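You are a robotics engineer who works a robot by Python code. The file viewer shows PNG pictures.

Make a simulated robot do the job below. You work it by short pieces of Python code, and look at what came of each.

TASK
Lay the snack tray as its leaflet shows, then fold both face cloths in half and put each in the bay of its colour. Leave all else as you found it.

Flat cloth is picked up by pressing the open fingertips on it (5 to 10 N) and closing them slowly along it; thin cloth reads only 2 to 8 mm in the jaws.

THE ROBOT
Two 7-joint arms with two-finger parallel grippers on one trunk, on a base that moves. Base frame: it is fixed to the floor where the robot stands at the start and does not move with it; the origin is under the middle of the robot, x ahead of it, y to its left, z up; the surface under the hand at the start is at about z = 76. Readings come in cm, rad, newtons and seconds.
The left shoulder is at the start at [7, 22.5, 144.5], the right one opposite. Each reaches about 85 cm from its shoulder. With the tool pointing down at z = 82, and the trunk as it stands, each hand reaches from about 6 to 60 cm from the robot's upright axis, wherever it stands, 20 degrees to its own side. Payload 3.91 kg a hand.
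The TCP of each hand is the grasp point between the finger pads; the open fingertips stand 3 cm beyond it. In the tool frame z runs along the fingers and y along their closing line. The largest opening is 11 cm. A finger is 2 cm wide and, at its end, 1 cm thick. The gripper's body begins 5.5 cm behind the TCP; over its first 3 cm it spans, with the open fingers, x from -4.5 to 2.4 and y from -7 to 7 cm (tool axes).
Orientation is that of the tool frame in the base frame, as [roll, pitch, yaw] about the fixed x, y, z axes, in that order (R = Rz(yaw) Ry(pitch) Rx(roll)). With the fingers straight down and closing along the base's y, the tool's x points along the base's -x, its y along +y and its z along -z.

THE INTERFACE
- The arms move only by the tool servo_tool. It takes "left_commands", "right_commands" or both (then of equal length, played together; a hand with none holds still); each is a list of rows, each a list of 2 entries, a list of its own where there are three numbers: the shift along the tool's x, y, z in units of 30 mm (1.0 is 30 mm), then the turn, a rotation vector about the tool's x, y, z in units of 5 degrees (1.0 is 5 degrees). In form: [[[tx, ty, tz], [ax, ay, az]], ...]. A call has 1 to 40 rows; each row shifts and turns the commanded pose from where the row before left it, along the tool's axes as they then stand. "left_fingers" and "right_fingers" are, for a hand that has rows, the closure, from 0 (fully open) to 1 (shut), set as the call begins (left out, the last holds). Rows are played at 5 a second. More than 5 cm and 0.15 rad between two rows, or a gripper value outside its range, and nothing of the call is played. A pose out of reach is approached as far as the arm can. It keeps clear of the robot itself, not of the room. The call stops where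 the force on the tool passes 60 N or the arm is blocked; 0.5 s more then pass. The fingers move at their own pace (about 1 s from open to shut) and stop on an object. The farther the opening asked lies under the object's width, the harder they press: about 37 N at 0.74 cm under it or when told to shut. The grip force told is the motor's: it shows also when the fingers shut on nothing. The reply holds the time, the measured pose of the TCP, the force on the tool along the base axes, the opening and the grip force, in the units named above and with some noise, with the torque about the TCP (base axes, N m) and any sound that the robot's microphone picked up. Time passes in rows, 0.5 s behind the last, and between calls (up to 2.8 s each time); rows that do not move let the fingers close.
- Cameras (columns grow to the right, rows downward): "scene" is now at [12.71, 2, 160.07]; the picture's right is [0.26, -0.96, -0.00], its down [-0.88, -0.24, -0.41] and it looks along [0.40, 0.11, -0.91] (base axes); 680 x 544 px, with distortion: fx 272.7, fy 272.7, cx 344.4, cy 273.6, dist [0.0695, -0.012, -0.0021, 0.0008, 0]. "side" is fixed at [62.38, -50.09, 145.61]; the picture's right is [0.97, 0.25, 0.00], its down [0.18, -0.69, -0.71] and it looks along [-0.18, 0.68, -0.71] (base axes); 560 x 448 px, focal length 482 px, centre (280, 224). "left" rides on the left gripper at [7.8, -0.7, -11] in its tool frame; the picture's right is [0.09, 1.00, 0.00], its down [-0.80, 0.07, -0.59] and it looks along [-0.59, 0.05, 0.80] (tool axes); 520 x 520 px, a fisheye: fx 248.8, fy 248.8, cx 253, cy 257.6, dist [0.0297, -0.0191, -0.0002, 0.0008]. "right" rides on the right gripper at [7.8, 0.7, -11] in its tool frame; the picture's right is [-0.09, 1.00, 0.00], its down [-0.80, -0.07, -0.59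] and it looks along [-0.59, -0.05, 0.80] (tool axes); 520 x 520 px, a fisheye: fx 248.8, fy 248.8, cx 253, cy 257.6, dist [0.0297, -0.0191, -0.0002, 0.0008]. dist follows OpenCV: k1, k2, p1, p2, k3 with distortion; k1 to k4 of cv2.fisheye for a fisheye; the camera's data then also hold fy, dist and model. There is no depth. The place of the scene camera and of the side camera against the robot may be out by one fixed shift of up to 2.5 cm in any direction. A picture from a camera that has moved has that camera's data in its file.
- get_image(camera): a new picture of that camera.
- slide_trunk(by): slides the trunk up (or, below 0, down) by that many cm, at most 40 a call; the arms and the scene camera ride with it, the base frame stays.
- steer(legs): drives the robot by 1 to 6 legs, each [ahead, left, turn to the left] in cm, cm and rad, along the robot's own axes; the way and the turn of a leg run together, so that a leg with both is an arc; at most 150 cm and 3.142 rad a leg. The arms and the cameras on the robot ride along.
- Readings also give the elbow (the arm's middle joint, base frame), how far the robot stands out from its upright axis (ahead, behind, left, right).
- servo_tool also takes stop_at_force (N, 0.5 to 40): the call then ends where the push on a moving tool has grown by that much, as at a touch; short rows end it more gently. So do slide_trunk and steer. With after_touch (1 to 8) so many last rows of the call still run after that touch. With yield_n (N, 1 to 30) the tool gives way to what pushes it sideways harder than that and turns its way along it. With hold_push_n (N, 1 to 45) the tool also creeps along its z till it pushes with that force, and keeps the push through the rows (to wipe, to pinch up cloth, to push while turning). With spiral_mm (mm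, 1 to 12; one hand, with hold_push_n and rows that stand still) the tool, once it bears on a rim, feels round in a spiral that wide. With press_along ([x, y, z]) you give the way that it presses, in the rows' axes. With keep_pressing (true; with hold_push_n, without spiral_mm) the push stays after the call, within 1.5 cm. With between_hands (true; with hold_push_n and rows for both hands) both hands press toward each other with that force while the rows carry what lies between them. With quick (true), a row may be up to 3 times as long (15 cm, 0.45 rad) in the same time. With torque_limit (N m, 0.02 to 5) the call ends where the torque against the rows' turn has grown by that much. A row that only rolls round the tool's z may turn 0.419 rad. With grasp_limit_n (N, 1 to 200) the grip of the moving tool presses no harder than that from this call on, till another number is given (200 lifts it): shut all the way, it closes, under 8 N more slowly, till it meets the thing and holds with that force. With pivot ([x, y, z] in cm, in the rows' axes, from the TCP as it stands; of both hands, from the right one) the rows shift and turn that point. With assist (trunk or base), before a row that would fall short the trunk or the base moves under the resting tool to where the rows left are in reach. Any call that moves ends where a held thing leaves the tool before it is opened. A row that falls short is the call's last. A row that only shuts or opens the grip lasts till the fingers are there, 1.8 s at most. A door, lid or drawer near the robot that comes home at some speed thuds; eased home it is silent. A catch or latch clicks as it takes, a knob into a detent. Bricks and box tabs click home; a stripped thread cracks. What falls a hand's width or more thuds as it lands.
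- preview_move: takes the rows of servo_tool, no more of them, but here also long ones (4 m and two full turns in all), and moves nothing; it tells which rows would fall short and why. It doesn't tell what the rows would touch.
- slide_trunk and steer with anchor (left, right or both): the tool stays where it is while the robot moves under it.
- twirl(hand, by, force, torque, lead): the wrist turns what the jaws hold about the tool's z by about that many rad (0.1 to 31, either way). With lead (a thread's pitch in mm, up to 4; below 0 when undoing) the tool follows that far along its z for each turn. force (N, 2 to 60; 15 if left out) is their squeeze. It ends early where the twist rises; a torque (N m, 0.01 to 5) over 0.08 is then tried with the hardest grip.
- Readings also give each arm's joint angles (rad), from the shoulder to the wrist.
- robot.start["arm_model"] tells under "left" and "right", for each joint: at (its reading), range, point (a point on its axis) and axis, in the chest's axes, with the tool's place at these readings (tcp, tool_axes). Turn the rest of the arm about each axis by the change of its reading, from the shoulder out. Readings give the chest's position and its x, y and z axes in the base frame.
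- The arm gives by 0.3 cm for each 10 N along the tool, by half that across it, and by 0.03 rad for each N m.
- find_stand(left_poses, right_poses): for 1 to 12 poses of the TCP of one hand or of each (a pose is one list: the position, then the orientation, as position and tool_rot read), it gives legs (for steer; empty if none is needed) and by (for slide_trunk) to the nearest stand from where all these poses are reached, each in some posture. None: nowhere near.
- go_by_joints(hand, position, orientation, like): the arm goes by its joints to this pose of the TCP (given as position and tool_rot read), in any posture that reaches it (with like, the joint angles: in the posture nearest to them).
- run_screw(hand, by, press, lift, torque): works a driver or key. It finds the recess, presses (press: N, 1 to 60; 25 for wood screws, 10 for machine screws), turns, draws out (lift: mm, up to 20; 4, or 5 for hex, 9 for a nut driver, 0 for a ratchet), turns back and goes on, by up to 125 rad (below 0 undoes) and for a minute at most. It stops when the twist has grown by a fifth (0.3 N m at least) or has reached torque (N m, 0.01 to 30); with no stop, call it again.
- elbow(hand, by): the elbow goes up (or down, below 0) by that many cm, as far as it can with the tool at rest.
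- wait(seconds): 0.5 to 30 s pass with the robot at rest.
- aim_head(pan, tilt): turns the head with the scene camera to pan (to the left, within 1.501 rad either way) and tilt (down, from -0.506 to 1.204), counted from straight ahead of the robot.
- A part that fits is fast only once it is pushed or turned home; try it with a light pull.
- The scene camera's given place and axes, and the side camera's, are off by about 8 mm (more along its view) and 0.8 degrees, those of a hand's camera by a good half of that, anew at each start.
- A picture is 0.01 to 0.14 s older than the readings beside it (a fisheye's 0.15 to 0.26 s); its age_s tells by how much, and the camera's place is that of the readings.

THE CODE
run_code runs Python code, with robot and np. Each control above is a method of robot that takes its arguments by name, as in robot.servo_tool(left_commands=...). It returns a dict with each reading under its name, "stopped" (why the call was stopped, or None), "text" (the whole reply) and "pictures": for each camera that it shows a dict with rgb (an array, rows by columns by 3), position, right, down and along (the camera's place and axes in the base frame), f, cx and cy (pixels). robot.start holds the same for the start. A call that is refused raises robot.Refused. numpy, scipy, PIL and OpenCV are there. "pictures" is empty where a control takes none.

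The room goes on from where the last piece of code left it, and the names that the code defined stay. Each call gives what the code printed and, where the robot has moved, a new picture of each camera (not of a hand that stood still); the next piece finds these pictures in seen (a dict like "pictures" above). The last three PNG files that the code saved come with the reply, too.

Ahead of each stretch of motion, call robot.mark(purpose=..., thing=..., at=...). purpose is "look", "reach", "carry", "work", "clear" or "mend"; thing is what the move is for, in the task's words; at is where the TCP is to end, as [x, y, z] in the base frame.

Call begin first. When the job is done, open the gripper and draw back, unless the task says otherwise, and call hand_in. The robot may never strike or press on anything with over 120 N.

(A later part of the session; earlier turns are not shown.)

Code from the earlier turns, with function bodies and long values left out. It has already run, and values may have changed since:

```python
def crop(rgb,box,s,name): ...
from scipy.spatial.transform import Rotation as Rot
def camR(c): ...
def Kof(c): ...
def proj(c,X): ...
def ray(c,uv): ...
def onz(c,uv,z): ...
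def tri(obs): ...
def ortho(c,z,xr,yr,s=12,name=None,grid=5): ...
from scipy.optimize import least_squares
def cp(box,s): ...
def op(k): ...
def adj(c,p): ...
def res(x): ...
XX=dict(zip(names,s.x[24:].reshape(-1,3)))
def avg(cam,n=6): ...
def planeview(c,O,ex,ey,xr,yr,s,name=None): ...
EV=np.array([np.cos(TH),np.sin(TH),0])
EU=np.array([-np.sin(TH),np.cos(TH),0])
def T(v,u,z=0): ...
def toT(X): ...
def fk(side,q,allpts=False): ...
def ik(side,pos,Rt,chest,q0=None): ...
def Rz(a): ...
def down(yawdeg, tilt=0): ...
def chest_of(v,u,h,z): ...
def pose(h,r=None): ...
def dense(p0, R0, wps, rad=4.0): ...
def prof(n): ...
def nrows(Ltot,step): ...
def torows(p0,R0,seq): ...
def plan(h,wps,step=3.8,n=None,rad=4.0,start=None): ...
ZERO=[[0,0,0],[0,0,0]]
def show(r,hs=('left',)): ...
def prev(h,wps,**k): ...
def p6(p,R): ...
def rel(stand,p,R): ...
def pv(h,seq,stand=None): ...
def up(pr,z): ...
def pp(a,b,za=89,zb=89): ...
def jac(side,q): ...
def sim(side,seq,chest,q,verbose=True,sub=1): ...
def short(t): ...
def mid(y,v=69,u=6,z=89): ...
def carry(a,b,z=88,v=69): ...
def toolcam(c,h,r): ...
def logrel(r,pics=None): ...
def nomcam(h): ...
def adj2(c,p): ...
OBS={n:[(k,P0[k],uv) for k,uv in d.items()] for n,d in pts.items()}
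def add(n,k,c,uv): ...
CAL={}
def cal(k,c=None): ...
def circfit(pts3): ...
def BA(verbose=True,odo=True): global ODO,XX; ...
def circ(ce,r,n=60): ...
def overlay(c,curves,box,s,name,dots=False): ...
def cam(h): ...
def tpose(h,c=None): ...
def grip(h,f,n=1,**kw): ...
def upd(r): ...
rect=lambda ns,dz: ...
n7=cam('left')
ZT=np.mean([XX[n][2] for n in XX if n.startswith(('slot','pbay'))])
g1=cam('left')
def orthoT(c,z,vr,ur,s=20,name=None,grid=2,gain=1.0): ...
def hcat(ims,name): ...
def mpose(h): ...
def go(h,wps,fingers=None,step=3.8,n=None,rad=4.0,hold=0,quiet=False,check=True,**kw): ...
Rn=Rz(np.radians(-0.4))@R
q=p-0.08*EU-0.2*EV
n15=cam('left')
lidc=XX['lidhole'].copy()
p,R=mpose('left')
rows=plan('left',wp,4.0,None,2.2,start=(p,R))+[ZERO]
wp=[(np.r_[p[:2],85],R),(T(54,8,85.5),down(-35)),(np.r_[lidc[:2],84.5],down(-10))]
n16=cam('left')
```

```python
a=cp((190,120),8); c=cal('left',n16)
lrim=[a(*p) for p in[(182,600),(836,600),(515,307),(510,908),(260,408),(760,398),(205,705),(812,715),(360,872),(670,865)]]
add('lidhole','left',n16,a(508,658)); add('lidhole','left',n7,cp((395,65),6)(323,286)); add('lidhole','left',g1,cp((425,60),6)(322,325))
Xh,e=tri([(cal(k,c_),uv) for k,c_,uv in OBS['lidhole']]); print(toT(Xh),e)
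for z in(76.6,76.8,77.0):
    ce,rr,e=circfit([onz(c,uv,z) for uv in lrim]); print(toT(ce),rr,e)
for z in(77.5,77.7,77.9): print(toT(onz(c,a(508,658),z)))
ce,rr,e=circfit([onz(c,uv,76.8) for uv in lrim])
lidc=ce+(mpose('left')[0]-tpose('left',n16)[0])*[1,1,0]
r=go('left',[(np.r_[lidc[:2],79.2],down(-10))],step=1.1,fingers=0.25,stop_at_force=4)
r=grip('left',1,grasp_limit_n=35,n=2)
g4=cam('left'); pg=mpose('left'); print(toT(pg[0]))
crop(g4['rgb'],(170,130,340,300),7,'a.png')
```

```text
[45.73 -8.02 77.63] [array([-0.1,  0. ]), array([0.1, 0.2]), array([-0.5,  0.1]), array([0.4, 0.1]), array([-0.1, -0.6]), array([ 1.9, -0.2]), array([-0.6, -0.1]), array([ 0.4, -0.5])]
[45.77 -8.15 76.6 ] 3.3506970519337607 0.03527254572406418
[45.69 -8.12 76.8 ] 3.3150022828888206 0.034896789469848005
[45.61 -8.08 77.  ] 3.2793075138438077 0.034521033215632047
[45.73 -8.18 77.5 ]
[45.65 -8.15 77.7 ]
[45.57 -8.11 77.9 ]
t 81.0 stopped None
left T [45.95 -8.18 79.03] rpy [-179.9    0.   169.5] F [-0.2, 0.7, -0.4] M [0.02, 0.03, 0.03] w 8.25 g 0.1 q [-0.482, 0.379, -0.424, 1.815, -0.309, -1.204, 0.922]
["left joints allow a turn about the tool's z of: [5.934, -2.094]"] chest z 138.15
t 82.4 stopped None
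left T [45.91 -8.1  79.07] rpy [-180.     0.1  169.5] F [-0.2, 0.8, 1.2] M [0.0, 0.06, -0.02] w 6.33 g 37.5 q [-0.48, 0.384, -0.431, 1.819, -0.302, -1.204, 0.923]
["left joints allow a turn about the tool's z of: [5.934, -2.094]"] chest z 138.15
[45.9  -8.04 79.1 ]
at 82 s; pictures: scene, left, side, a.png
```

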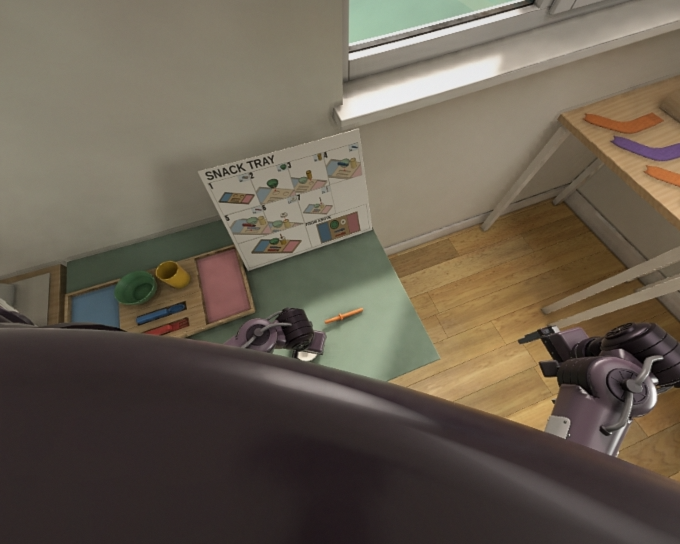

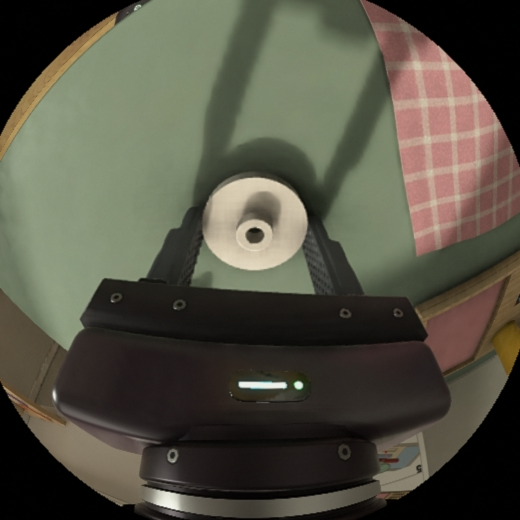

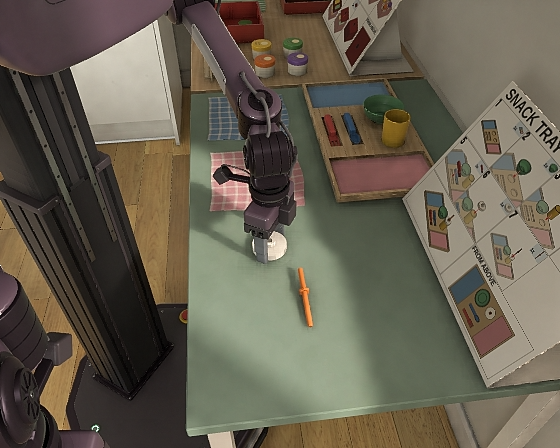

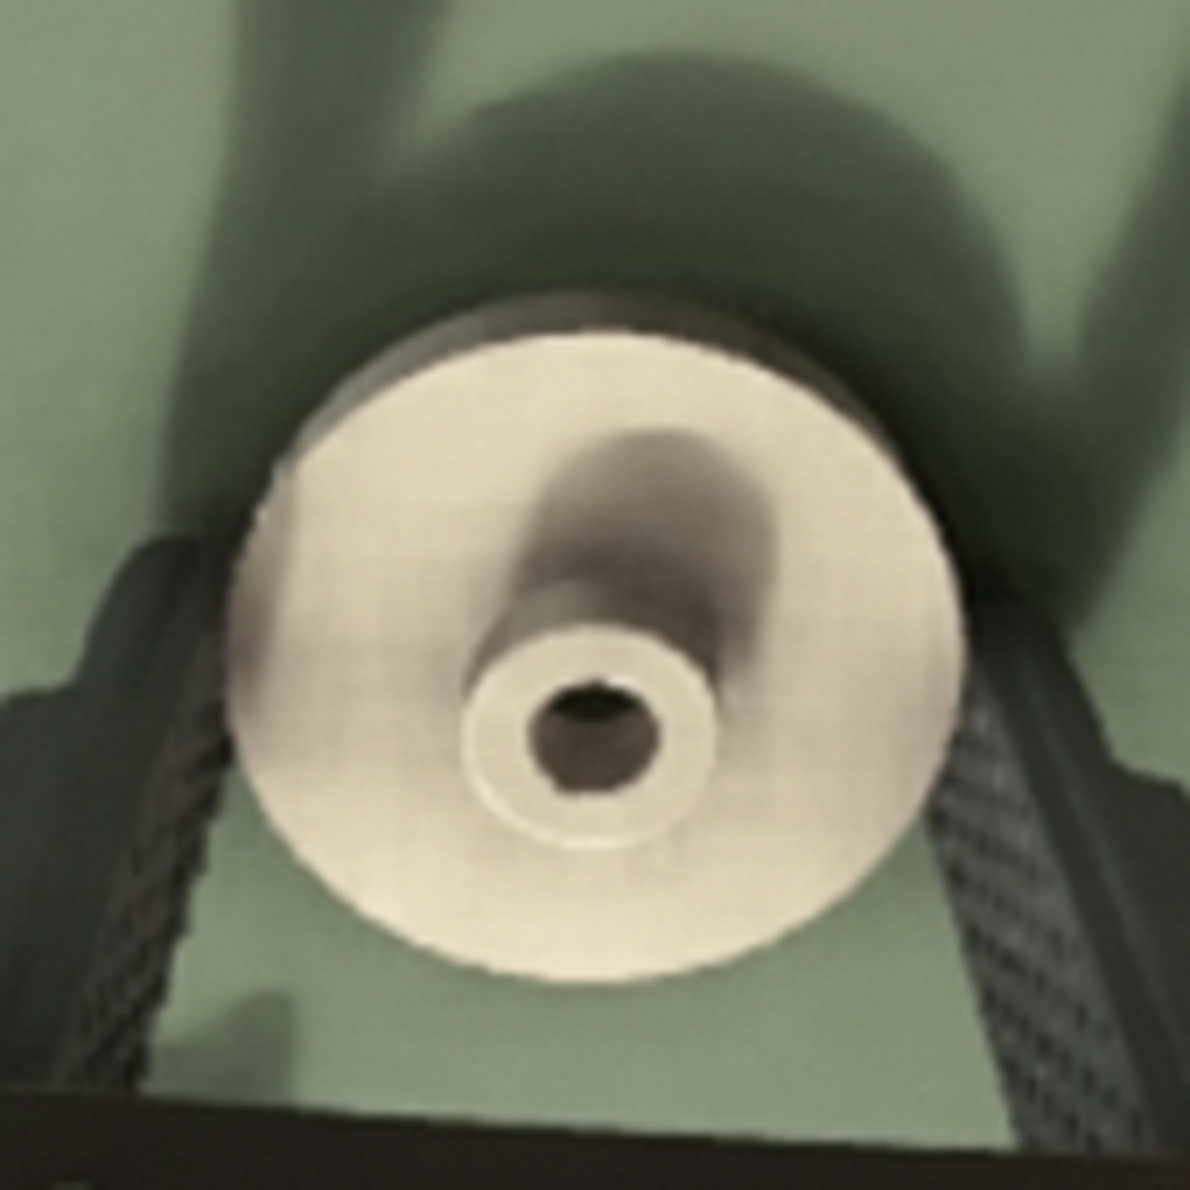

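```python
def tcam(h,c): d=adj2(nomcam(h),CAL[h]); d['rgb']=c['rgb']; return d
def fit_circle_tool(c,uvs,r=None,z=None,x0=(0,0,2.2,3.2)):
    def f(x):
        zz=x[2] if z is None else z; rr=x[3] if r is None else r
        p=np.array([onz(c,uv,zz) for uv in uvs]); return np.r_[np.hypot(p[:,0]-x[0],p[:,1]-x[1])-rr,1e-4*(x-np.array(x0))]
    s=least_squares(f,x0); return s.x,np.std(s.fun[:-4])
a=cp((170,130),7)
lr=[a(*p) for p in[(224,660),(968,655),(595,331),(592,985),(330,430),(860,430),(300,860),(900,842),(450,960),(740,955)]]
print(fit_circle_tool(tcam('left',g4),lr,r=3.25)); print(fit_circle_tool(tcam('left',g4),lr,z=2.2))
for z in(1.2,1.3,1.4): print(onz(tcam('left',g4),a(593,738),z))
cupT=T(78.0,20.3)
robot.mark(purpose='carry',thing='lid',at=[*cupT[:2],86.8])
wp=[(np.r_[pg[0][:2],84],down(-10)),(T(68,12,89.7),down(12)),(cupT+[0,0,89.7],down(21))]
r=go('left',wp,step=3.8,rad=3,hold=2)
n17=cam('left'); print(toT(mpose('left')[0]))
crop(n17['rgb'],(170,130,340,300),7,'a.png'); sd17=avg('side',4); crop(sd17['rgb'],(365,80,430,155),14,'b.png')
```

```text
(array([0.16, 0.03, 2.13, 3.2 ]), np.float64(0.015708403474837988))
(array([0.12, 0.03, 2.2 , 3.27]), np.float64(0.01579834754884004))
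[ 0.28 -0.01  1.2 ]
[ 0.22 -0.01  1.3 ]
[ 0.16 -0.    1.4 ]
t 87.4 stopped None
left T [77.88 20.43 89.55] rpy [-179.9   -0.1 -159. ] F [-0.6, -0.2, 0.3] M [0.01, -0.01, -0.02] w 6.33 g 37.0 q [-0.227, 1.194, -0.063, 1.3, -1.178, -0.271, 1.841]
["left joints allow a turn about the tool's z of: [5.061, -1.396]"] chest z 138.26
[77.91 20.44 89.58]
at 87 s; pictures: scene, left, side, a.png, b.png
```

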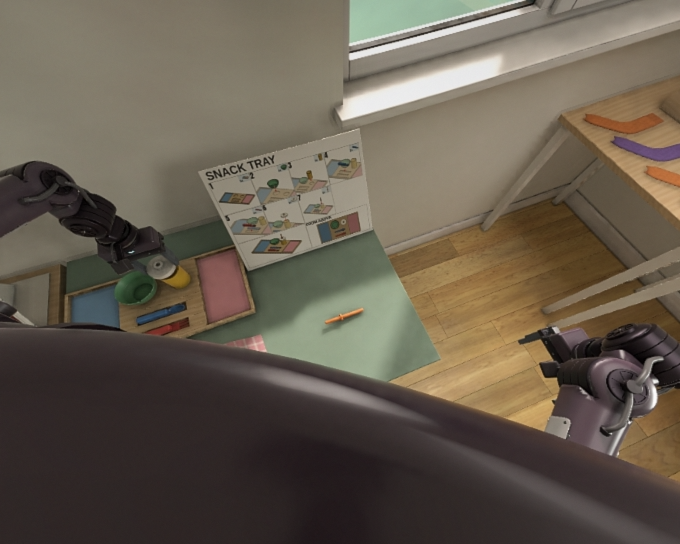

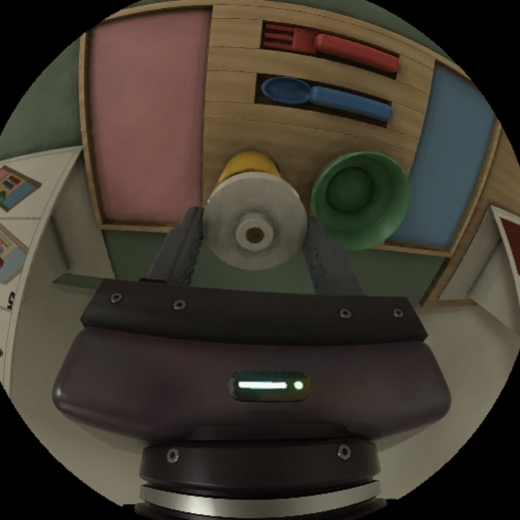

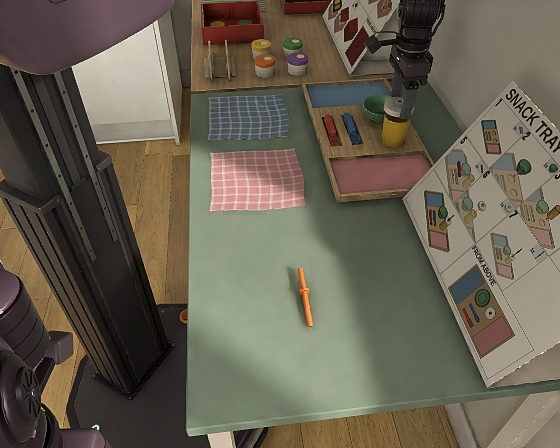

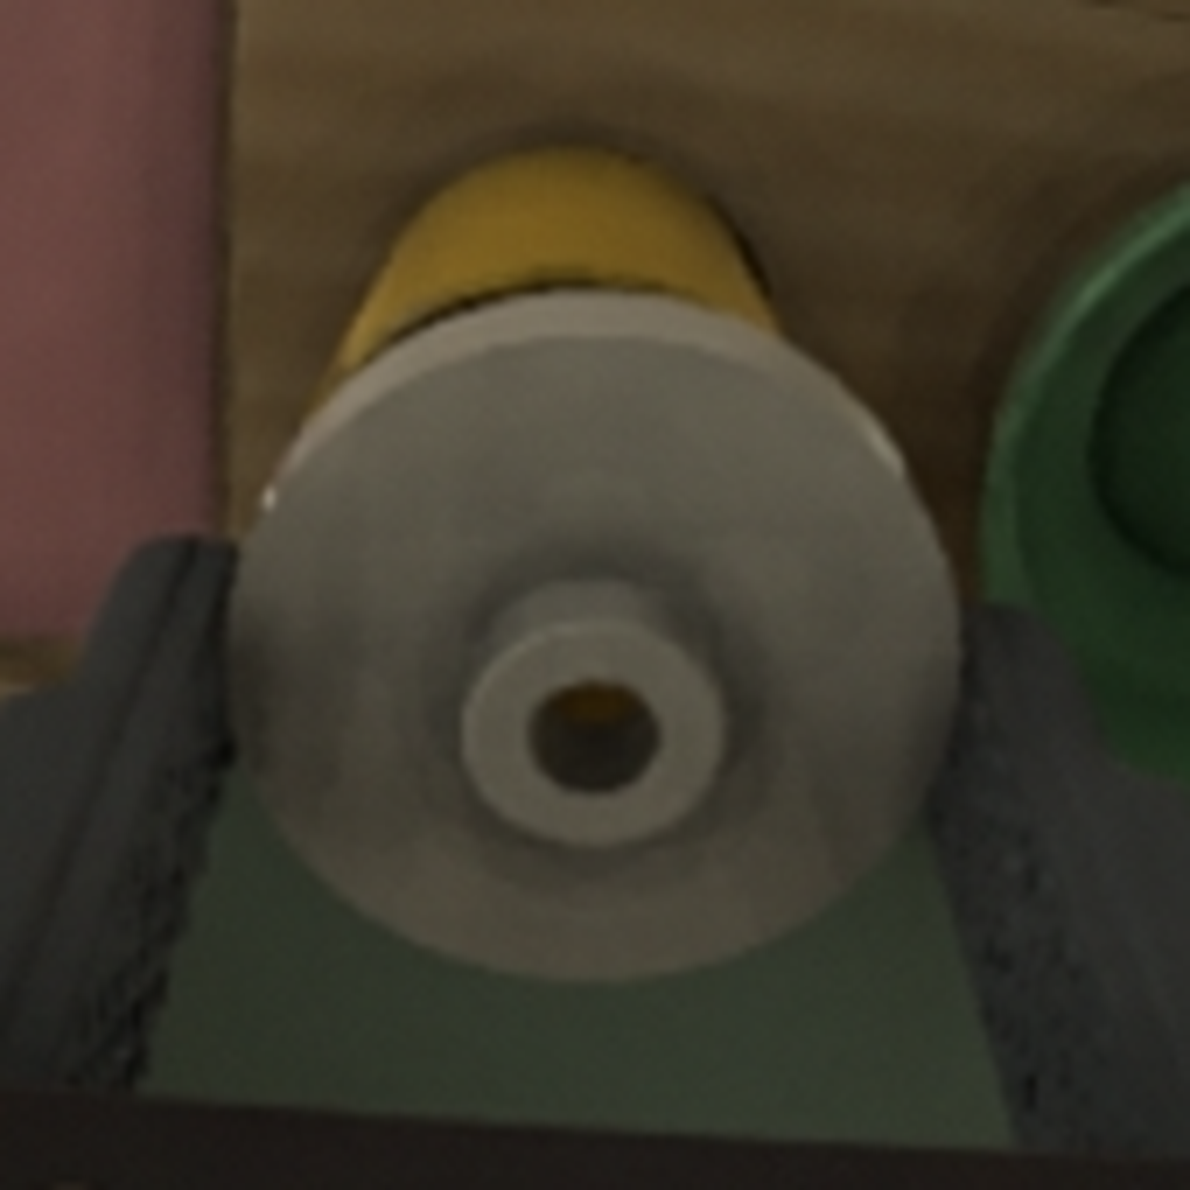

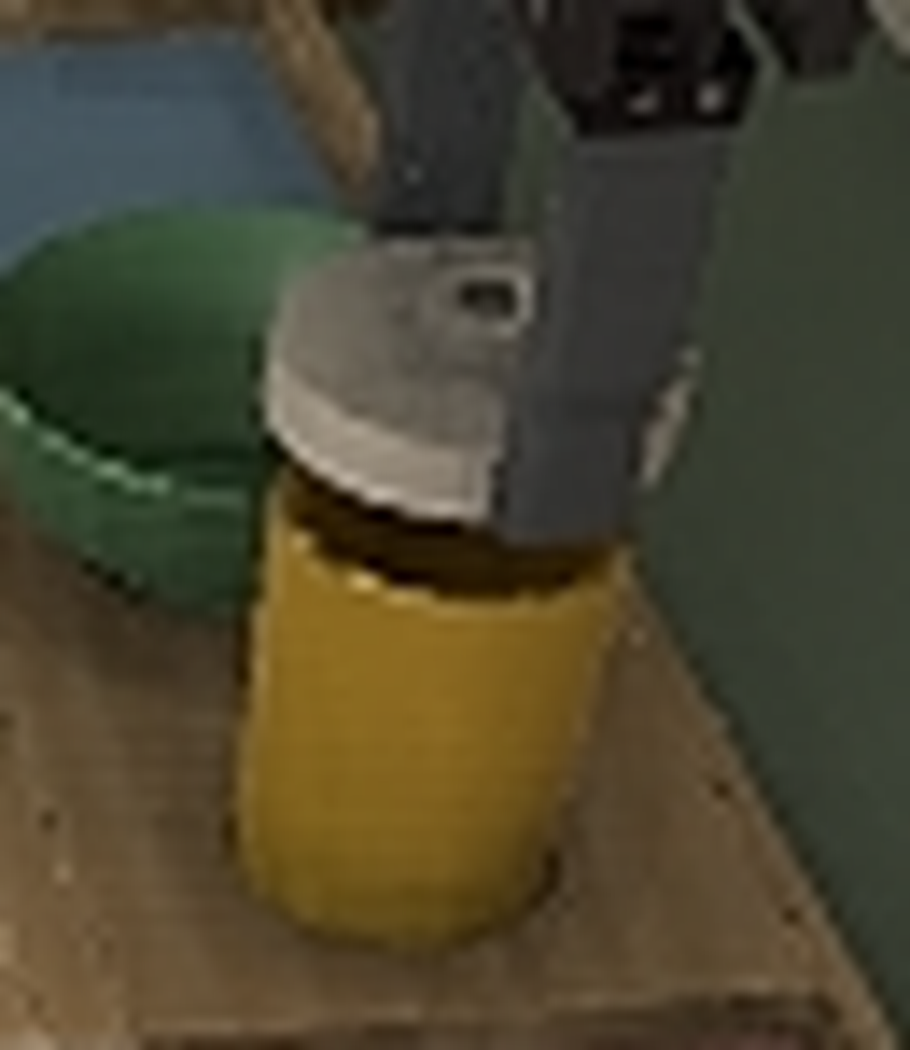

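```python
def sil_res(c,ce,zt,uvs,rt=2.9,rb=2.6,H=7.5,sgn=-1):
    # distance of rays to a cone about a vertical axis (sgn: direction of 'down' along z)
    out=[]
    for uv in uvs:
        zs=zt+sgn*np.linspace(0,H,120); v=ray(c,uv); o=np.array(c['position']); p=o+np.outer((zs-o[2])/v[2],v)
        out.append(np.min(np.hypot(p[:,0]-ce[0],p[:,1]-ce[1])-np.linspace(rt,rb,120)))
    return np.array(out)
a=cp((170,130),7)
# cup shape from the picture in which it was held
sil0=[a(*p) for p in[(585,228),(470,262),(700,262),(375,345),(335,450),(290,560),(770,330),(820,430),(875,535)]]
tc1=tcam('left',g1)
s=least_squares(lambda x:sil_res(tc1,x[:2],0.65,sil0,2.9,x[2],7.5,1),[0,0,2.6]); print(s.x,s.fun); RB=s.x[2]
sil=[a(*p) for p in[(570,145),(470,175),(672,175),(395,250),(360,325),(325,390),(730,245),(760,295),(782,338)]]
inner=[a(*p) for p in[(370,352),(430,310),(500,277),(580,267),(660,283)]]
tc2=tcam('left',n17)
def f(x): return np.r_[sil_res(tc2,x[:2],x[2],sil,2.9,RB,7.5,1),[np.hypot(*(onz(tc2,uv,x[2])[:2]-x[:2]))-2.68 for uv in inner],(x[2]-5.25)*.3]
s=least_squares(f,[0,0,5.25]); print(s.x,s.fun)
cs=cal('side',sd17); b=cp((365,80),14)
hole=tri([(cs,b(487,295)),(cal('left',n17),a(593,735))]); print(toT(hole[0]),hole[1])
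sl=[b(*p) for p in[(268,520),(252,680),(236,820),(632,560),(595,710),(560,850)]]
s2_=least_squares(lambda x:sil_res(cs,T(x[0],20.2),84.3,sl,2.9+x[1],RB+x[1]),[78,0]); print(s2_.x,s2_.fun)
print(toT(onz(cs,b(487,295),hole[0][2])))
```

```text
[ 0.   -0.05  2.62] [ 0.02 -0.05 -0.01  0.05 -0.   -0.01 -0.03 -0.01  0.06]
[-0.   -0.24  5.86] [-0.18 -0.2  -0.12 -0.05 -0.06 -0.03 -0.1  -0.02  0.    0.09  0.06  0.13  0.16  0.16  0.18]
[77.71 20.45 88.12] [array([ 0.3, -0.1]), array([ 0.1, -1.3])]
[77.79 -0.02] [ 0.08 -0.01 -0.06 -0.05  0.    0.05]
[77.62 20.39 88.12]
at 87 s; pictures: none, as the robot has not moved
```

```python
def f(x): return np.r_[sil_res(tc2,x[:2],x[2],sil,2.9,RB,7.5,1),[np.hypot(*(onz(tc2,uv,x[2])[:2]-x[:2]))-2.88 for uv in inner],(x[2]-5.25)*.3]
s=least_squares(f,[0,0,5.25]); print(s.x,s.fun)
p,R=mpose('left'); d=R@np.array([s.x[0]-0.15,s.x[1]-0.03,0]); print(toT(d))
```

```text
[-0.04 -0.22  5.51] [-0.07 -0.11 -0.05 -0.   -0.02  0.02 -0.08 -0.    0.02 -0.02 -0.01  0.07  0.1   0.08  0.08]
[ 0.19 -0.25  0.  ]
at 87 s; pictures: none, as the robot has not moved
```

```python
q=p+T(0.18,-0.25)
r=go('left',[(np.r_[q[:2],88.4],R),(np.r_[q[:2],86.0],R)],step=0.35,stop_at_force=4,rad=.2)
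n18=cam('left'); print(toT(mpose('left')[0]))
crop(n18['rgb'],(170,130,340,300),7,'a.png'); crop(cam('side')['rgb'],(365,80,430,155),14,'b.png')
```

```text
t 89.6 stopped stopped in row 8 (left hand): the force on the tool changed by as much as was asked; the commanded pose now lies on the row's line, as far along as the tool got
left T [78.   20.15 87.94] rpy [-179.9   -0.1 -158.9] F [0.1, -0.4, 1.7] M [0.06, 0.02, 0.02] w 6.33 g 37.1 q [-0.154, 1.148, -0.12, 1.239, -1.162, -0.302, 1.796]
["left joints allow a turn about the tool's z of: [5.061, -5.934]", "stopped in row 8 (left hand): the force on the tool changed by as much as was asked; the commanded pose now lies on the row's line, as far along as the tool got"] chest z 138.26
[78.02 20.11 87.9 ]
at 90 s; pictures: scene, left, side, a.png, b.png
```

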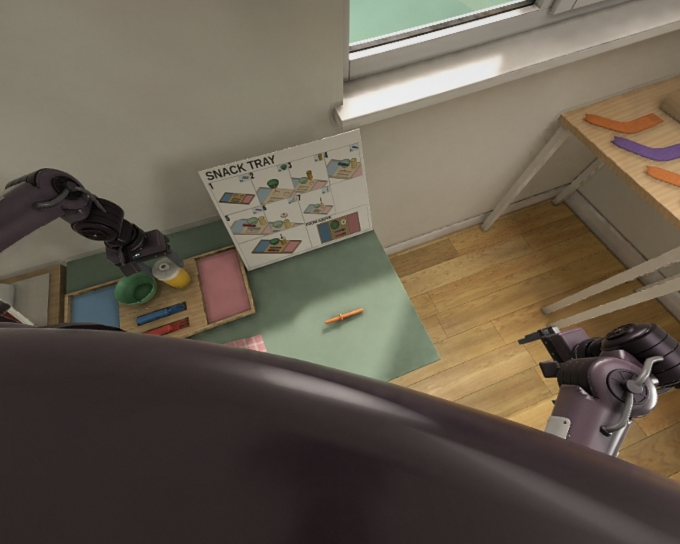

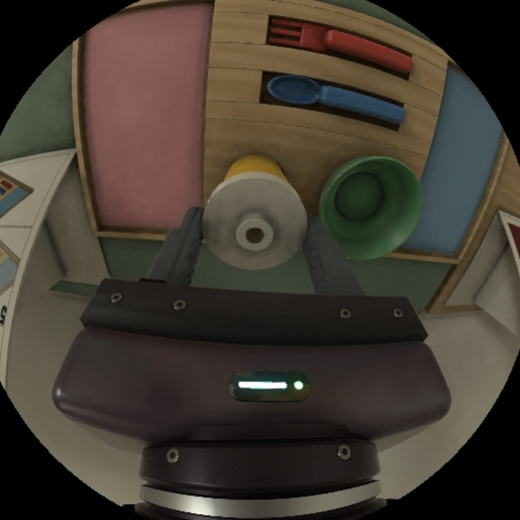

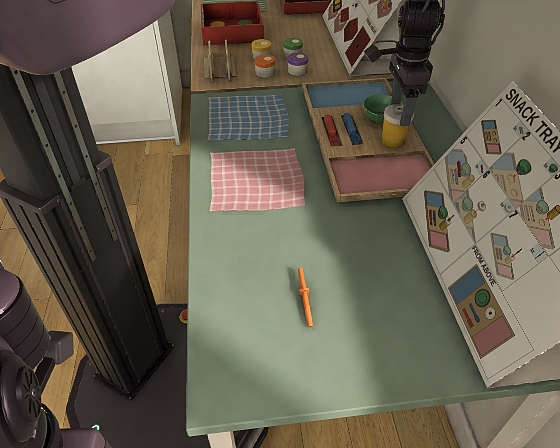

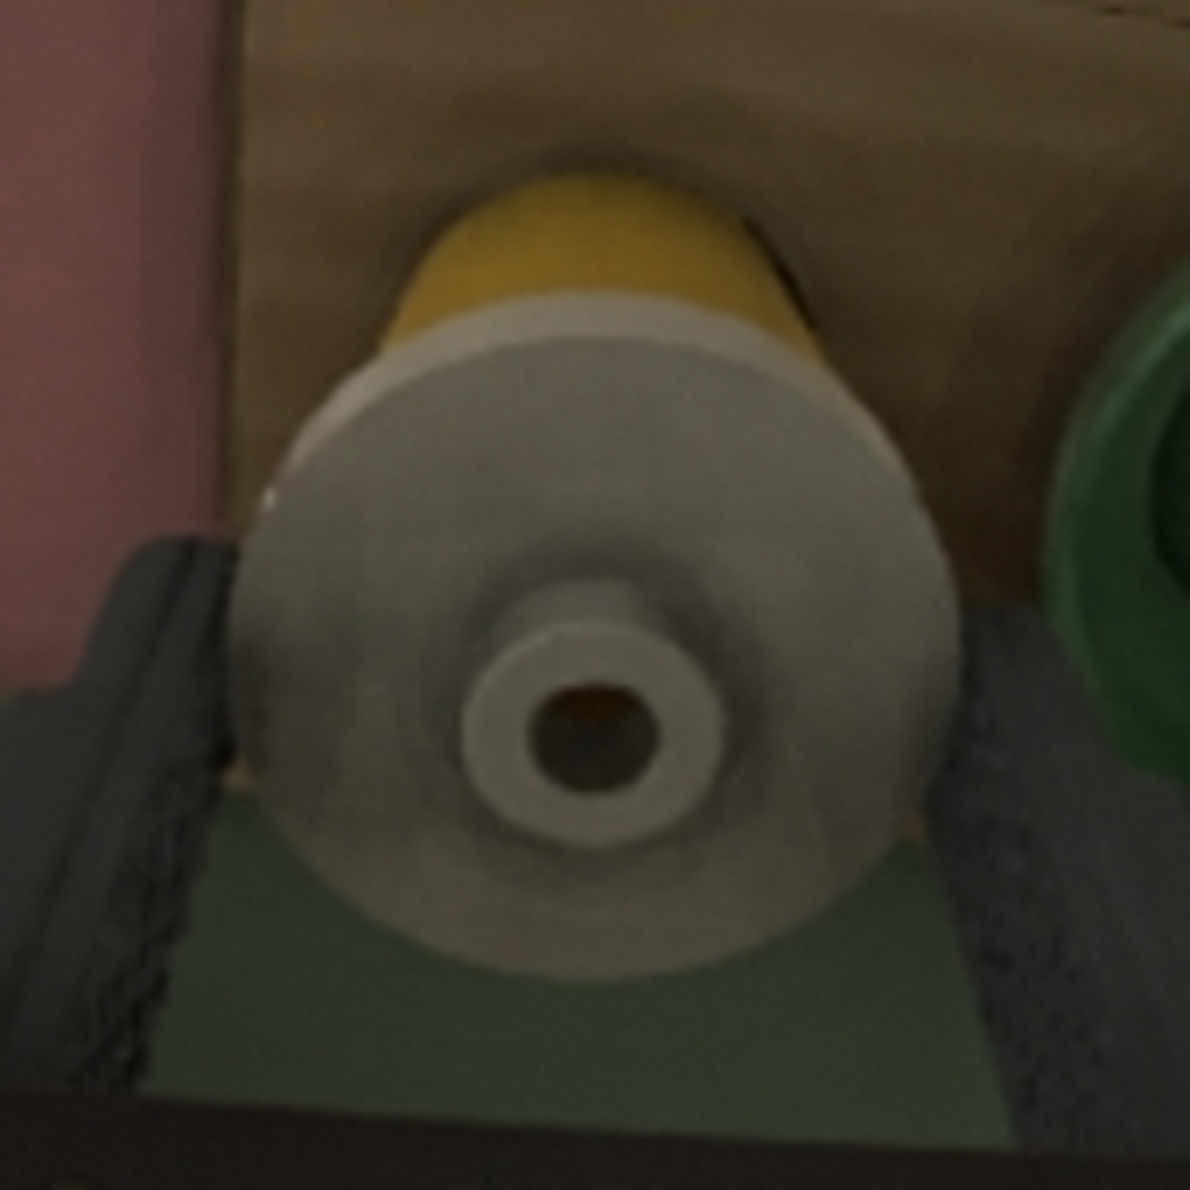

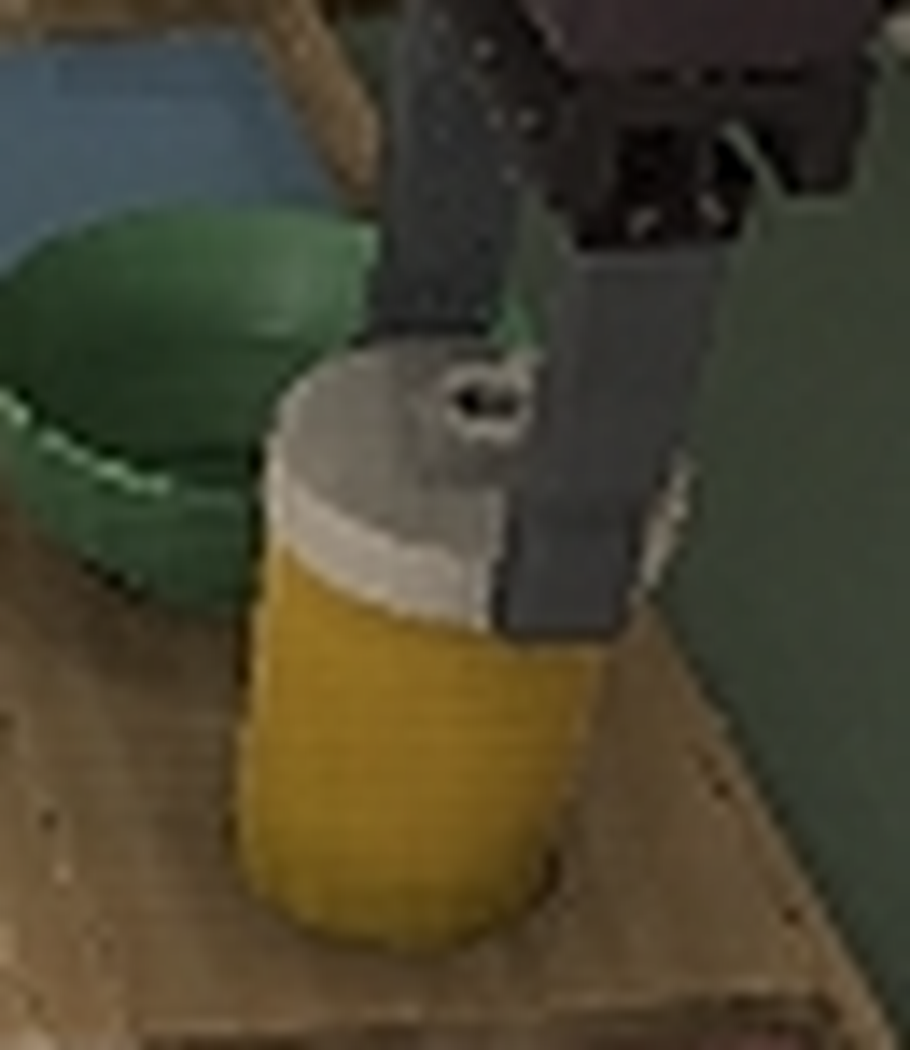

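```python
sil=[a(*p) for p in[(585,172),(480,205),(690,200),(432,255),(405,305),(382,350),(760,255),(795,305),(826,362)]]
tc2=tcam('left',n18)
for zt in(3.15,3.4):
    s=least_squares(lambda x:sil_res(tc2,x[:2],zt,sil[3:],2.9,RB,7.5,1),[0,0]); print(s.x,s.fun)
    s=least_squares(lambda x:sil_res(tc2,x[:2],zt,sil,2.9,RB,6.7,1),[0,0]); print(s.x,s.fun)
cs=cal('side',cam('side')); hole=tri([(cs,b(482,402)),(cal('left',n18),a(593,737))]); print(toT(hole[0]),toT(onz(cs,b(482,402),hole[0][2])))
```

```text
[0.09 0.17] [-0.01 -0.01  0.03 -0.05  0.02  0.03]
[0.23 0.13] [ 0.06  0.06 -0.04 -0.02 -0.05 -0.02 -0.05 -0.   -0.  ]
[0.06 0.17] [-0.02 -0.01  0.04 -0.05  0.02  0.04]
[0.18 0.14] [ 0.05  0.05 -0.04 -0.02 -0.04 -0.01 -0.04  0.01  0.01]
[77.81 20.07 86.43] [77.74 20.02 86.43]
at 90 s; pictures: none, as the robot has not moved
```

```python
robot.mark(purpose='work',thing='lid',at=[*cupT[:2],87.0])
p,R=mpose('left'); q=p+T(0.0,0.13)
r=go('left',[(np.r_[q[:2],p[2]+.05],R),(np.r_[q[:2],86.3],R)],step=0.22,stop_at_force=12,rad=.05)
n19=cam('left'); print(toT(mpose('left')[0]))
crop(n19['rgb'],(170,130,340,300),7,'a.png'); crop(cam('side')['rgb'],(365,80,430,155),14,'b.png')
```

```text
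t 91.6 stopped stopped in row 8 (left hand): the force on the tool changed by as much as was asked; the commanded pose now lies on the row's line, as far along as the tool got
left T [78.29 20.41 87.43] rpy [-179.7   -0.2 -158.9] F [0.2, 0.5, -0.1] M [-0.03, 0.02, 0.01] w 6.33 g 37.4 q [-0.141, 1.141, -0.129, 1.218, -1.157, -0.3, 1.78]
["left joints allow a turn about the tool's z of: [5.061, -5.934]", "stopped in row 8 (left hand): the force on the tool changed by as much as was asked; the commanded pose now lies on the row's line, as far along as the tool got"] chest z 138.24
[78.28 20.42 87.49]
at 92 s; pictures: scene, left, side, a.png, b.png
```

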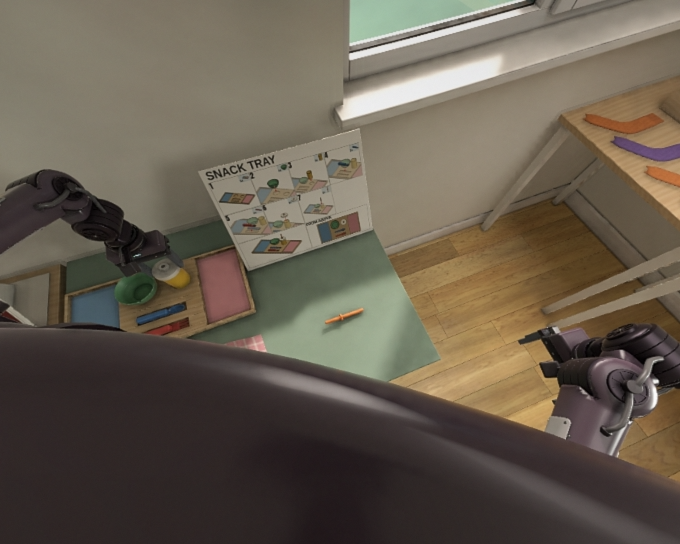

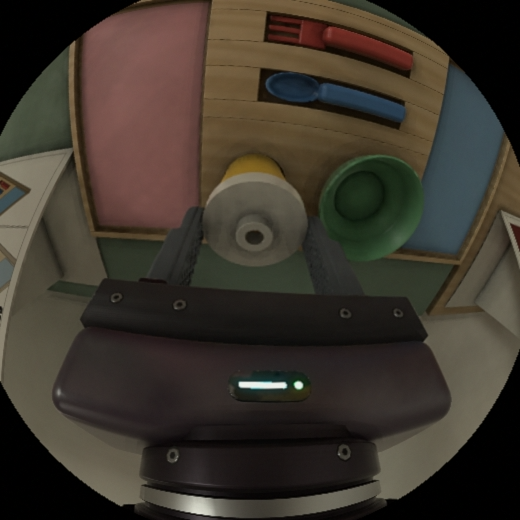

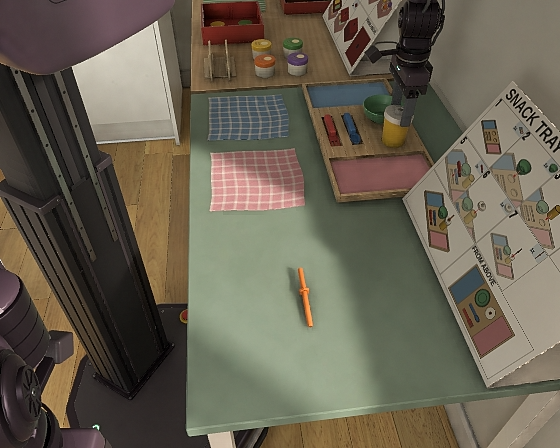

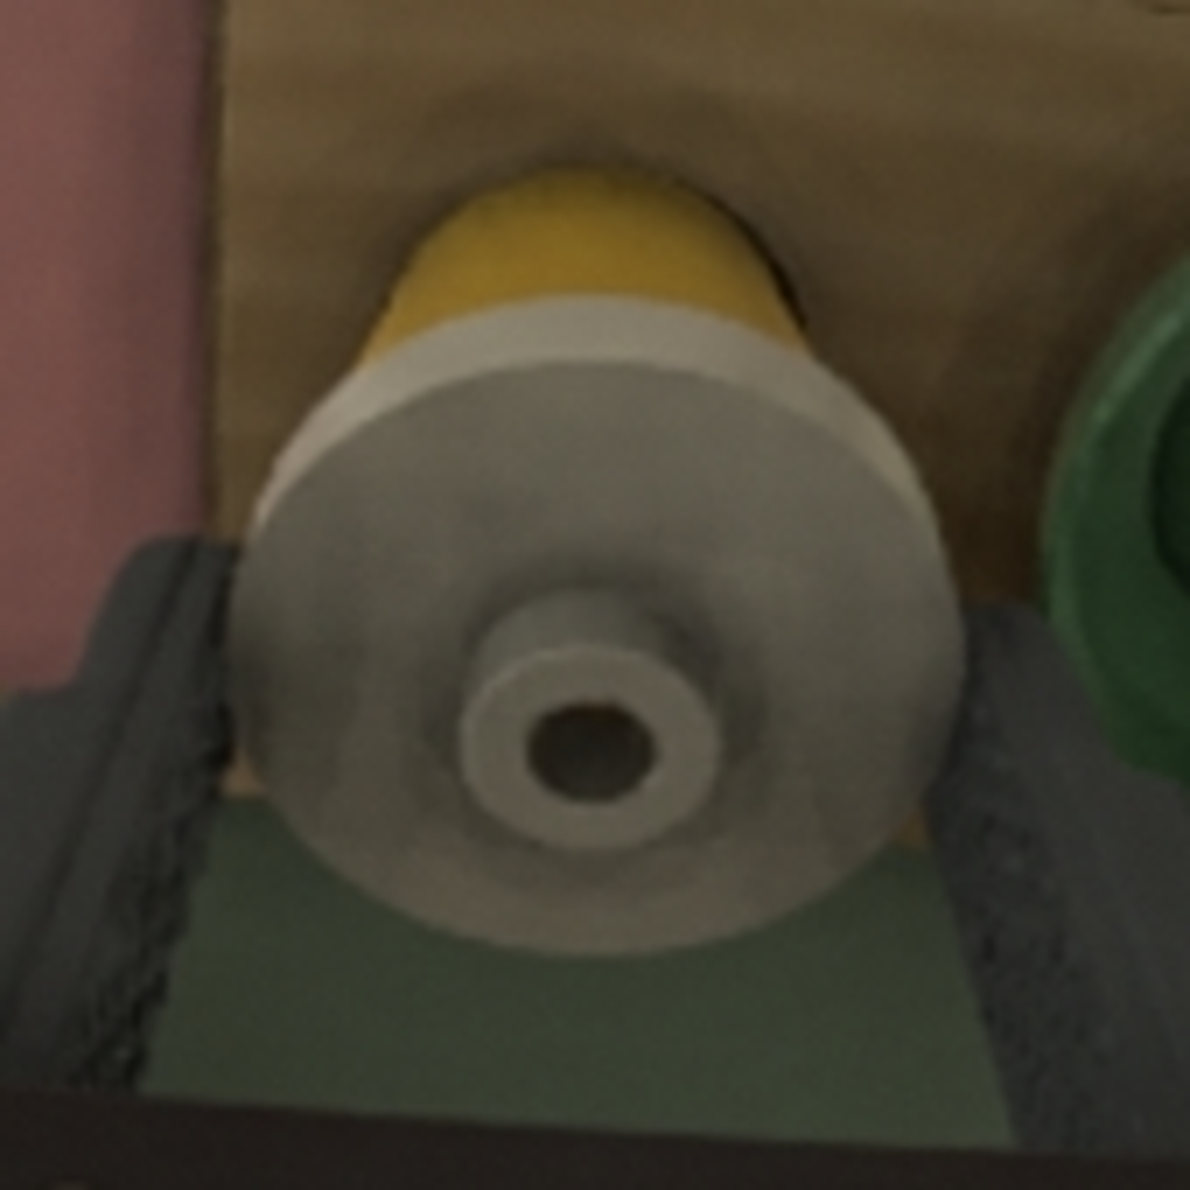

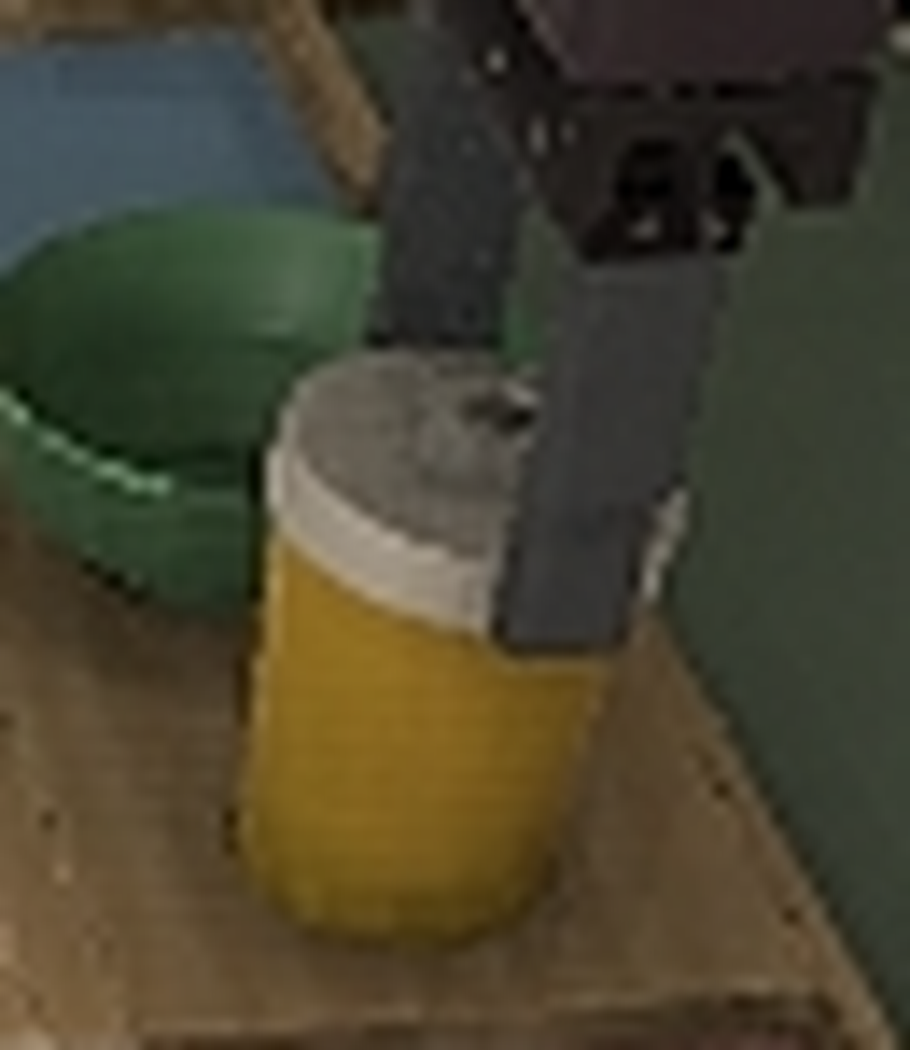

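```python
tc2=tcam('left',n19)
def fit_lid(c,top,hole,x0=(0.15,0.03,2.15,0)):
    def f(x):
        Rl=Rot.from_euler('y',x[3]).as_matrix(); nrm=Rl[:,2]; ce=np.array(x[:3]); o=np.array(c['position']); r=[]
        for uv in top:
            v=ray(c,uv); p=o+v*((ce-o)@nrm)/(v@nrm); r.append(np.linalg.norm(p-ce)-3.24)
        r+=list((proj(c,ce-nrm*0.8)-np.array(hole))*0.06)
        return np.array(r)
    s=least_squares(f,x0); return s.x[:3],np.degrees(s.x[3]),np.std(s.fun)
print(fit_lid(tcam('left',g4),lr,a(593,738)))
top=[a(*p) for p in[(228,650),(968,655),(590,361),(592,957),(330,447),(860,455),(310,840),(890,835),(450,925),(740,932)]]
print(fit_lid(tc2,top,a(590,752)))
sil=[a(*p) for p in[(585,166),(480,195),(690,192),(420,250),(390,305),(362,360),(755,255),(787,305),(812,358)]]
s=least_squares(lambda x:sil_res(tc2,x[:2],2.8,sil,2.9,RB,6.8,1),[0,0]); print(s.x,s.fun)
```

```text
(array([0.16, 0.02, 2.15]), np.float64(-0.9964817293018301), np.float64(0.013373927342660644))
(array([0.05, 0.05, 2.29]), np.float64(6.887420232389953), np.float64(0.03358215247480778))
[ 0.35 -0.01] [ 0.06  0.03  0.04 -0.03 -0.06 -0.03 -0.05 -0.02 -0.05]
at 92 s; pictures: none, as the robot has not moved
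```

```python
p,R=mpose('left'); q=p+T(-0.34,-0.04)
r=go('left',[(np.r_[q[:2],p[2]+.03],R),(np.r_[q[:2],86.2],R)],step=0.2,stop_at_force=12,rad=.05)
n20=cam('left'); print(toT(mpose('left')[0]))
crop(n20['rgb'],(170,130,340,300),7,'a.png'); crop(cam('side')['rgb'],(365,80,430,155),14,'b.png')
```

```text
t 94.2 stopped stopped in row 10 (left hand): the force on the tool changed by as much as was asked; the commanded pose now lies on the row's line, as far along as the tool got
left T [77.93 20.21 87.05] rpy [-179.8    0.1 -158.8] F [-0.4, 0.6, 0.9] M [0.05, -0.07, 0.01] w 6.33 g 37.5 q [-0.154, 1.134, -0.129, 1.223, -1.141, -0.304, 1.778]
["left joints allow a turn about the tool's z of: [5.061, -5.934]", 'heard: snap', "stopped in row 10 (left hand): the force on the tool changed by as much as was asked; the commanded pose now lies on the row's line, as far along as the tool got"] chest z 138.25
[77.98 20.23 87.11]
at 94 s; pictures: scene, left, side, a.png, b.png
```

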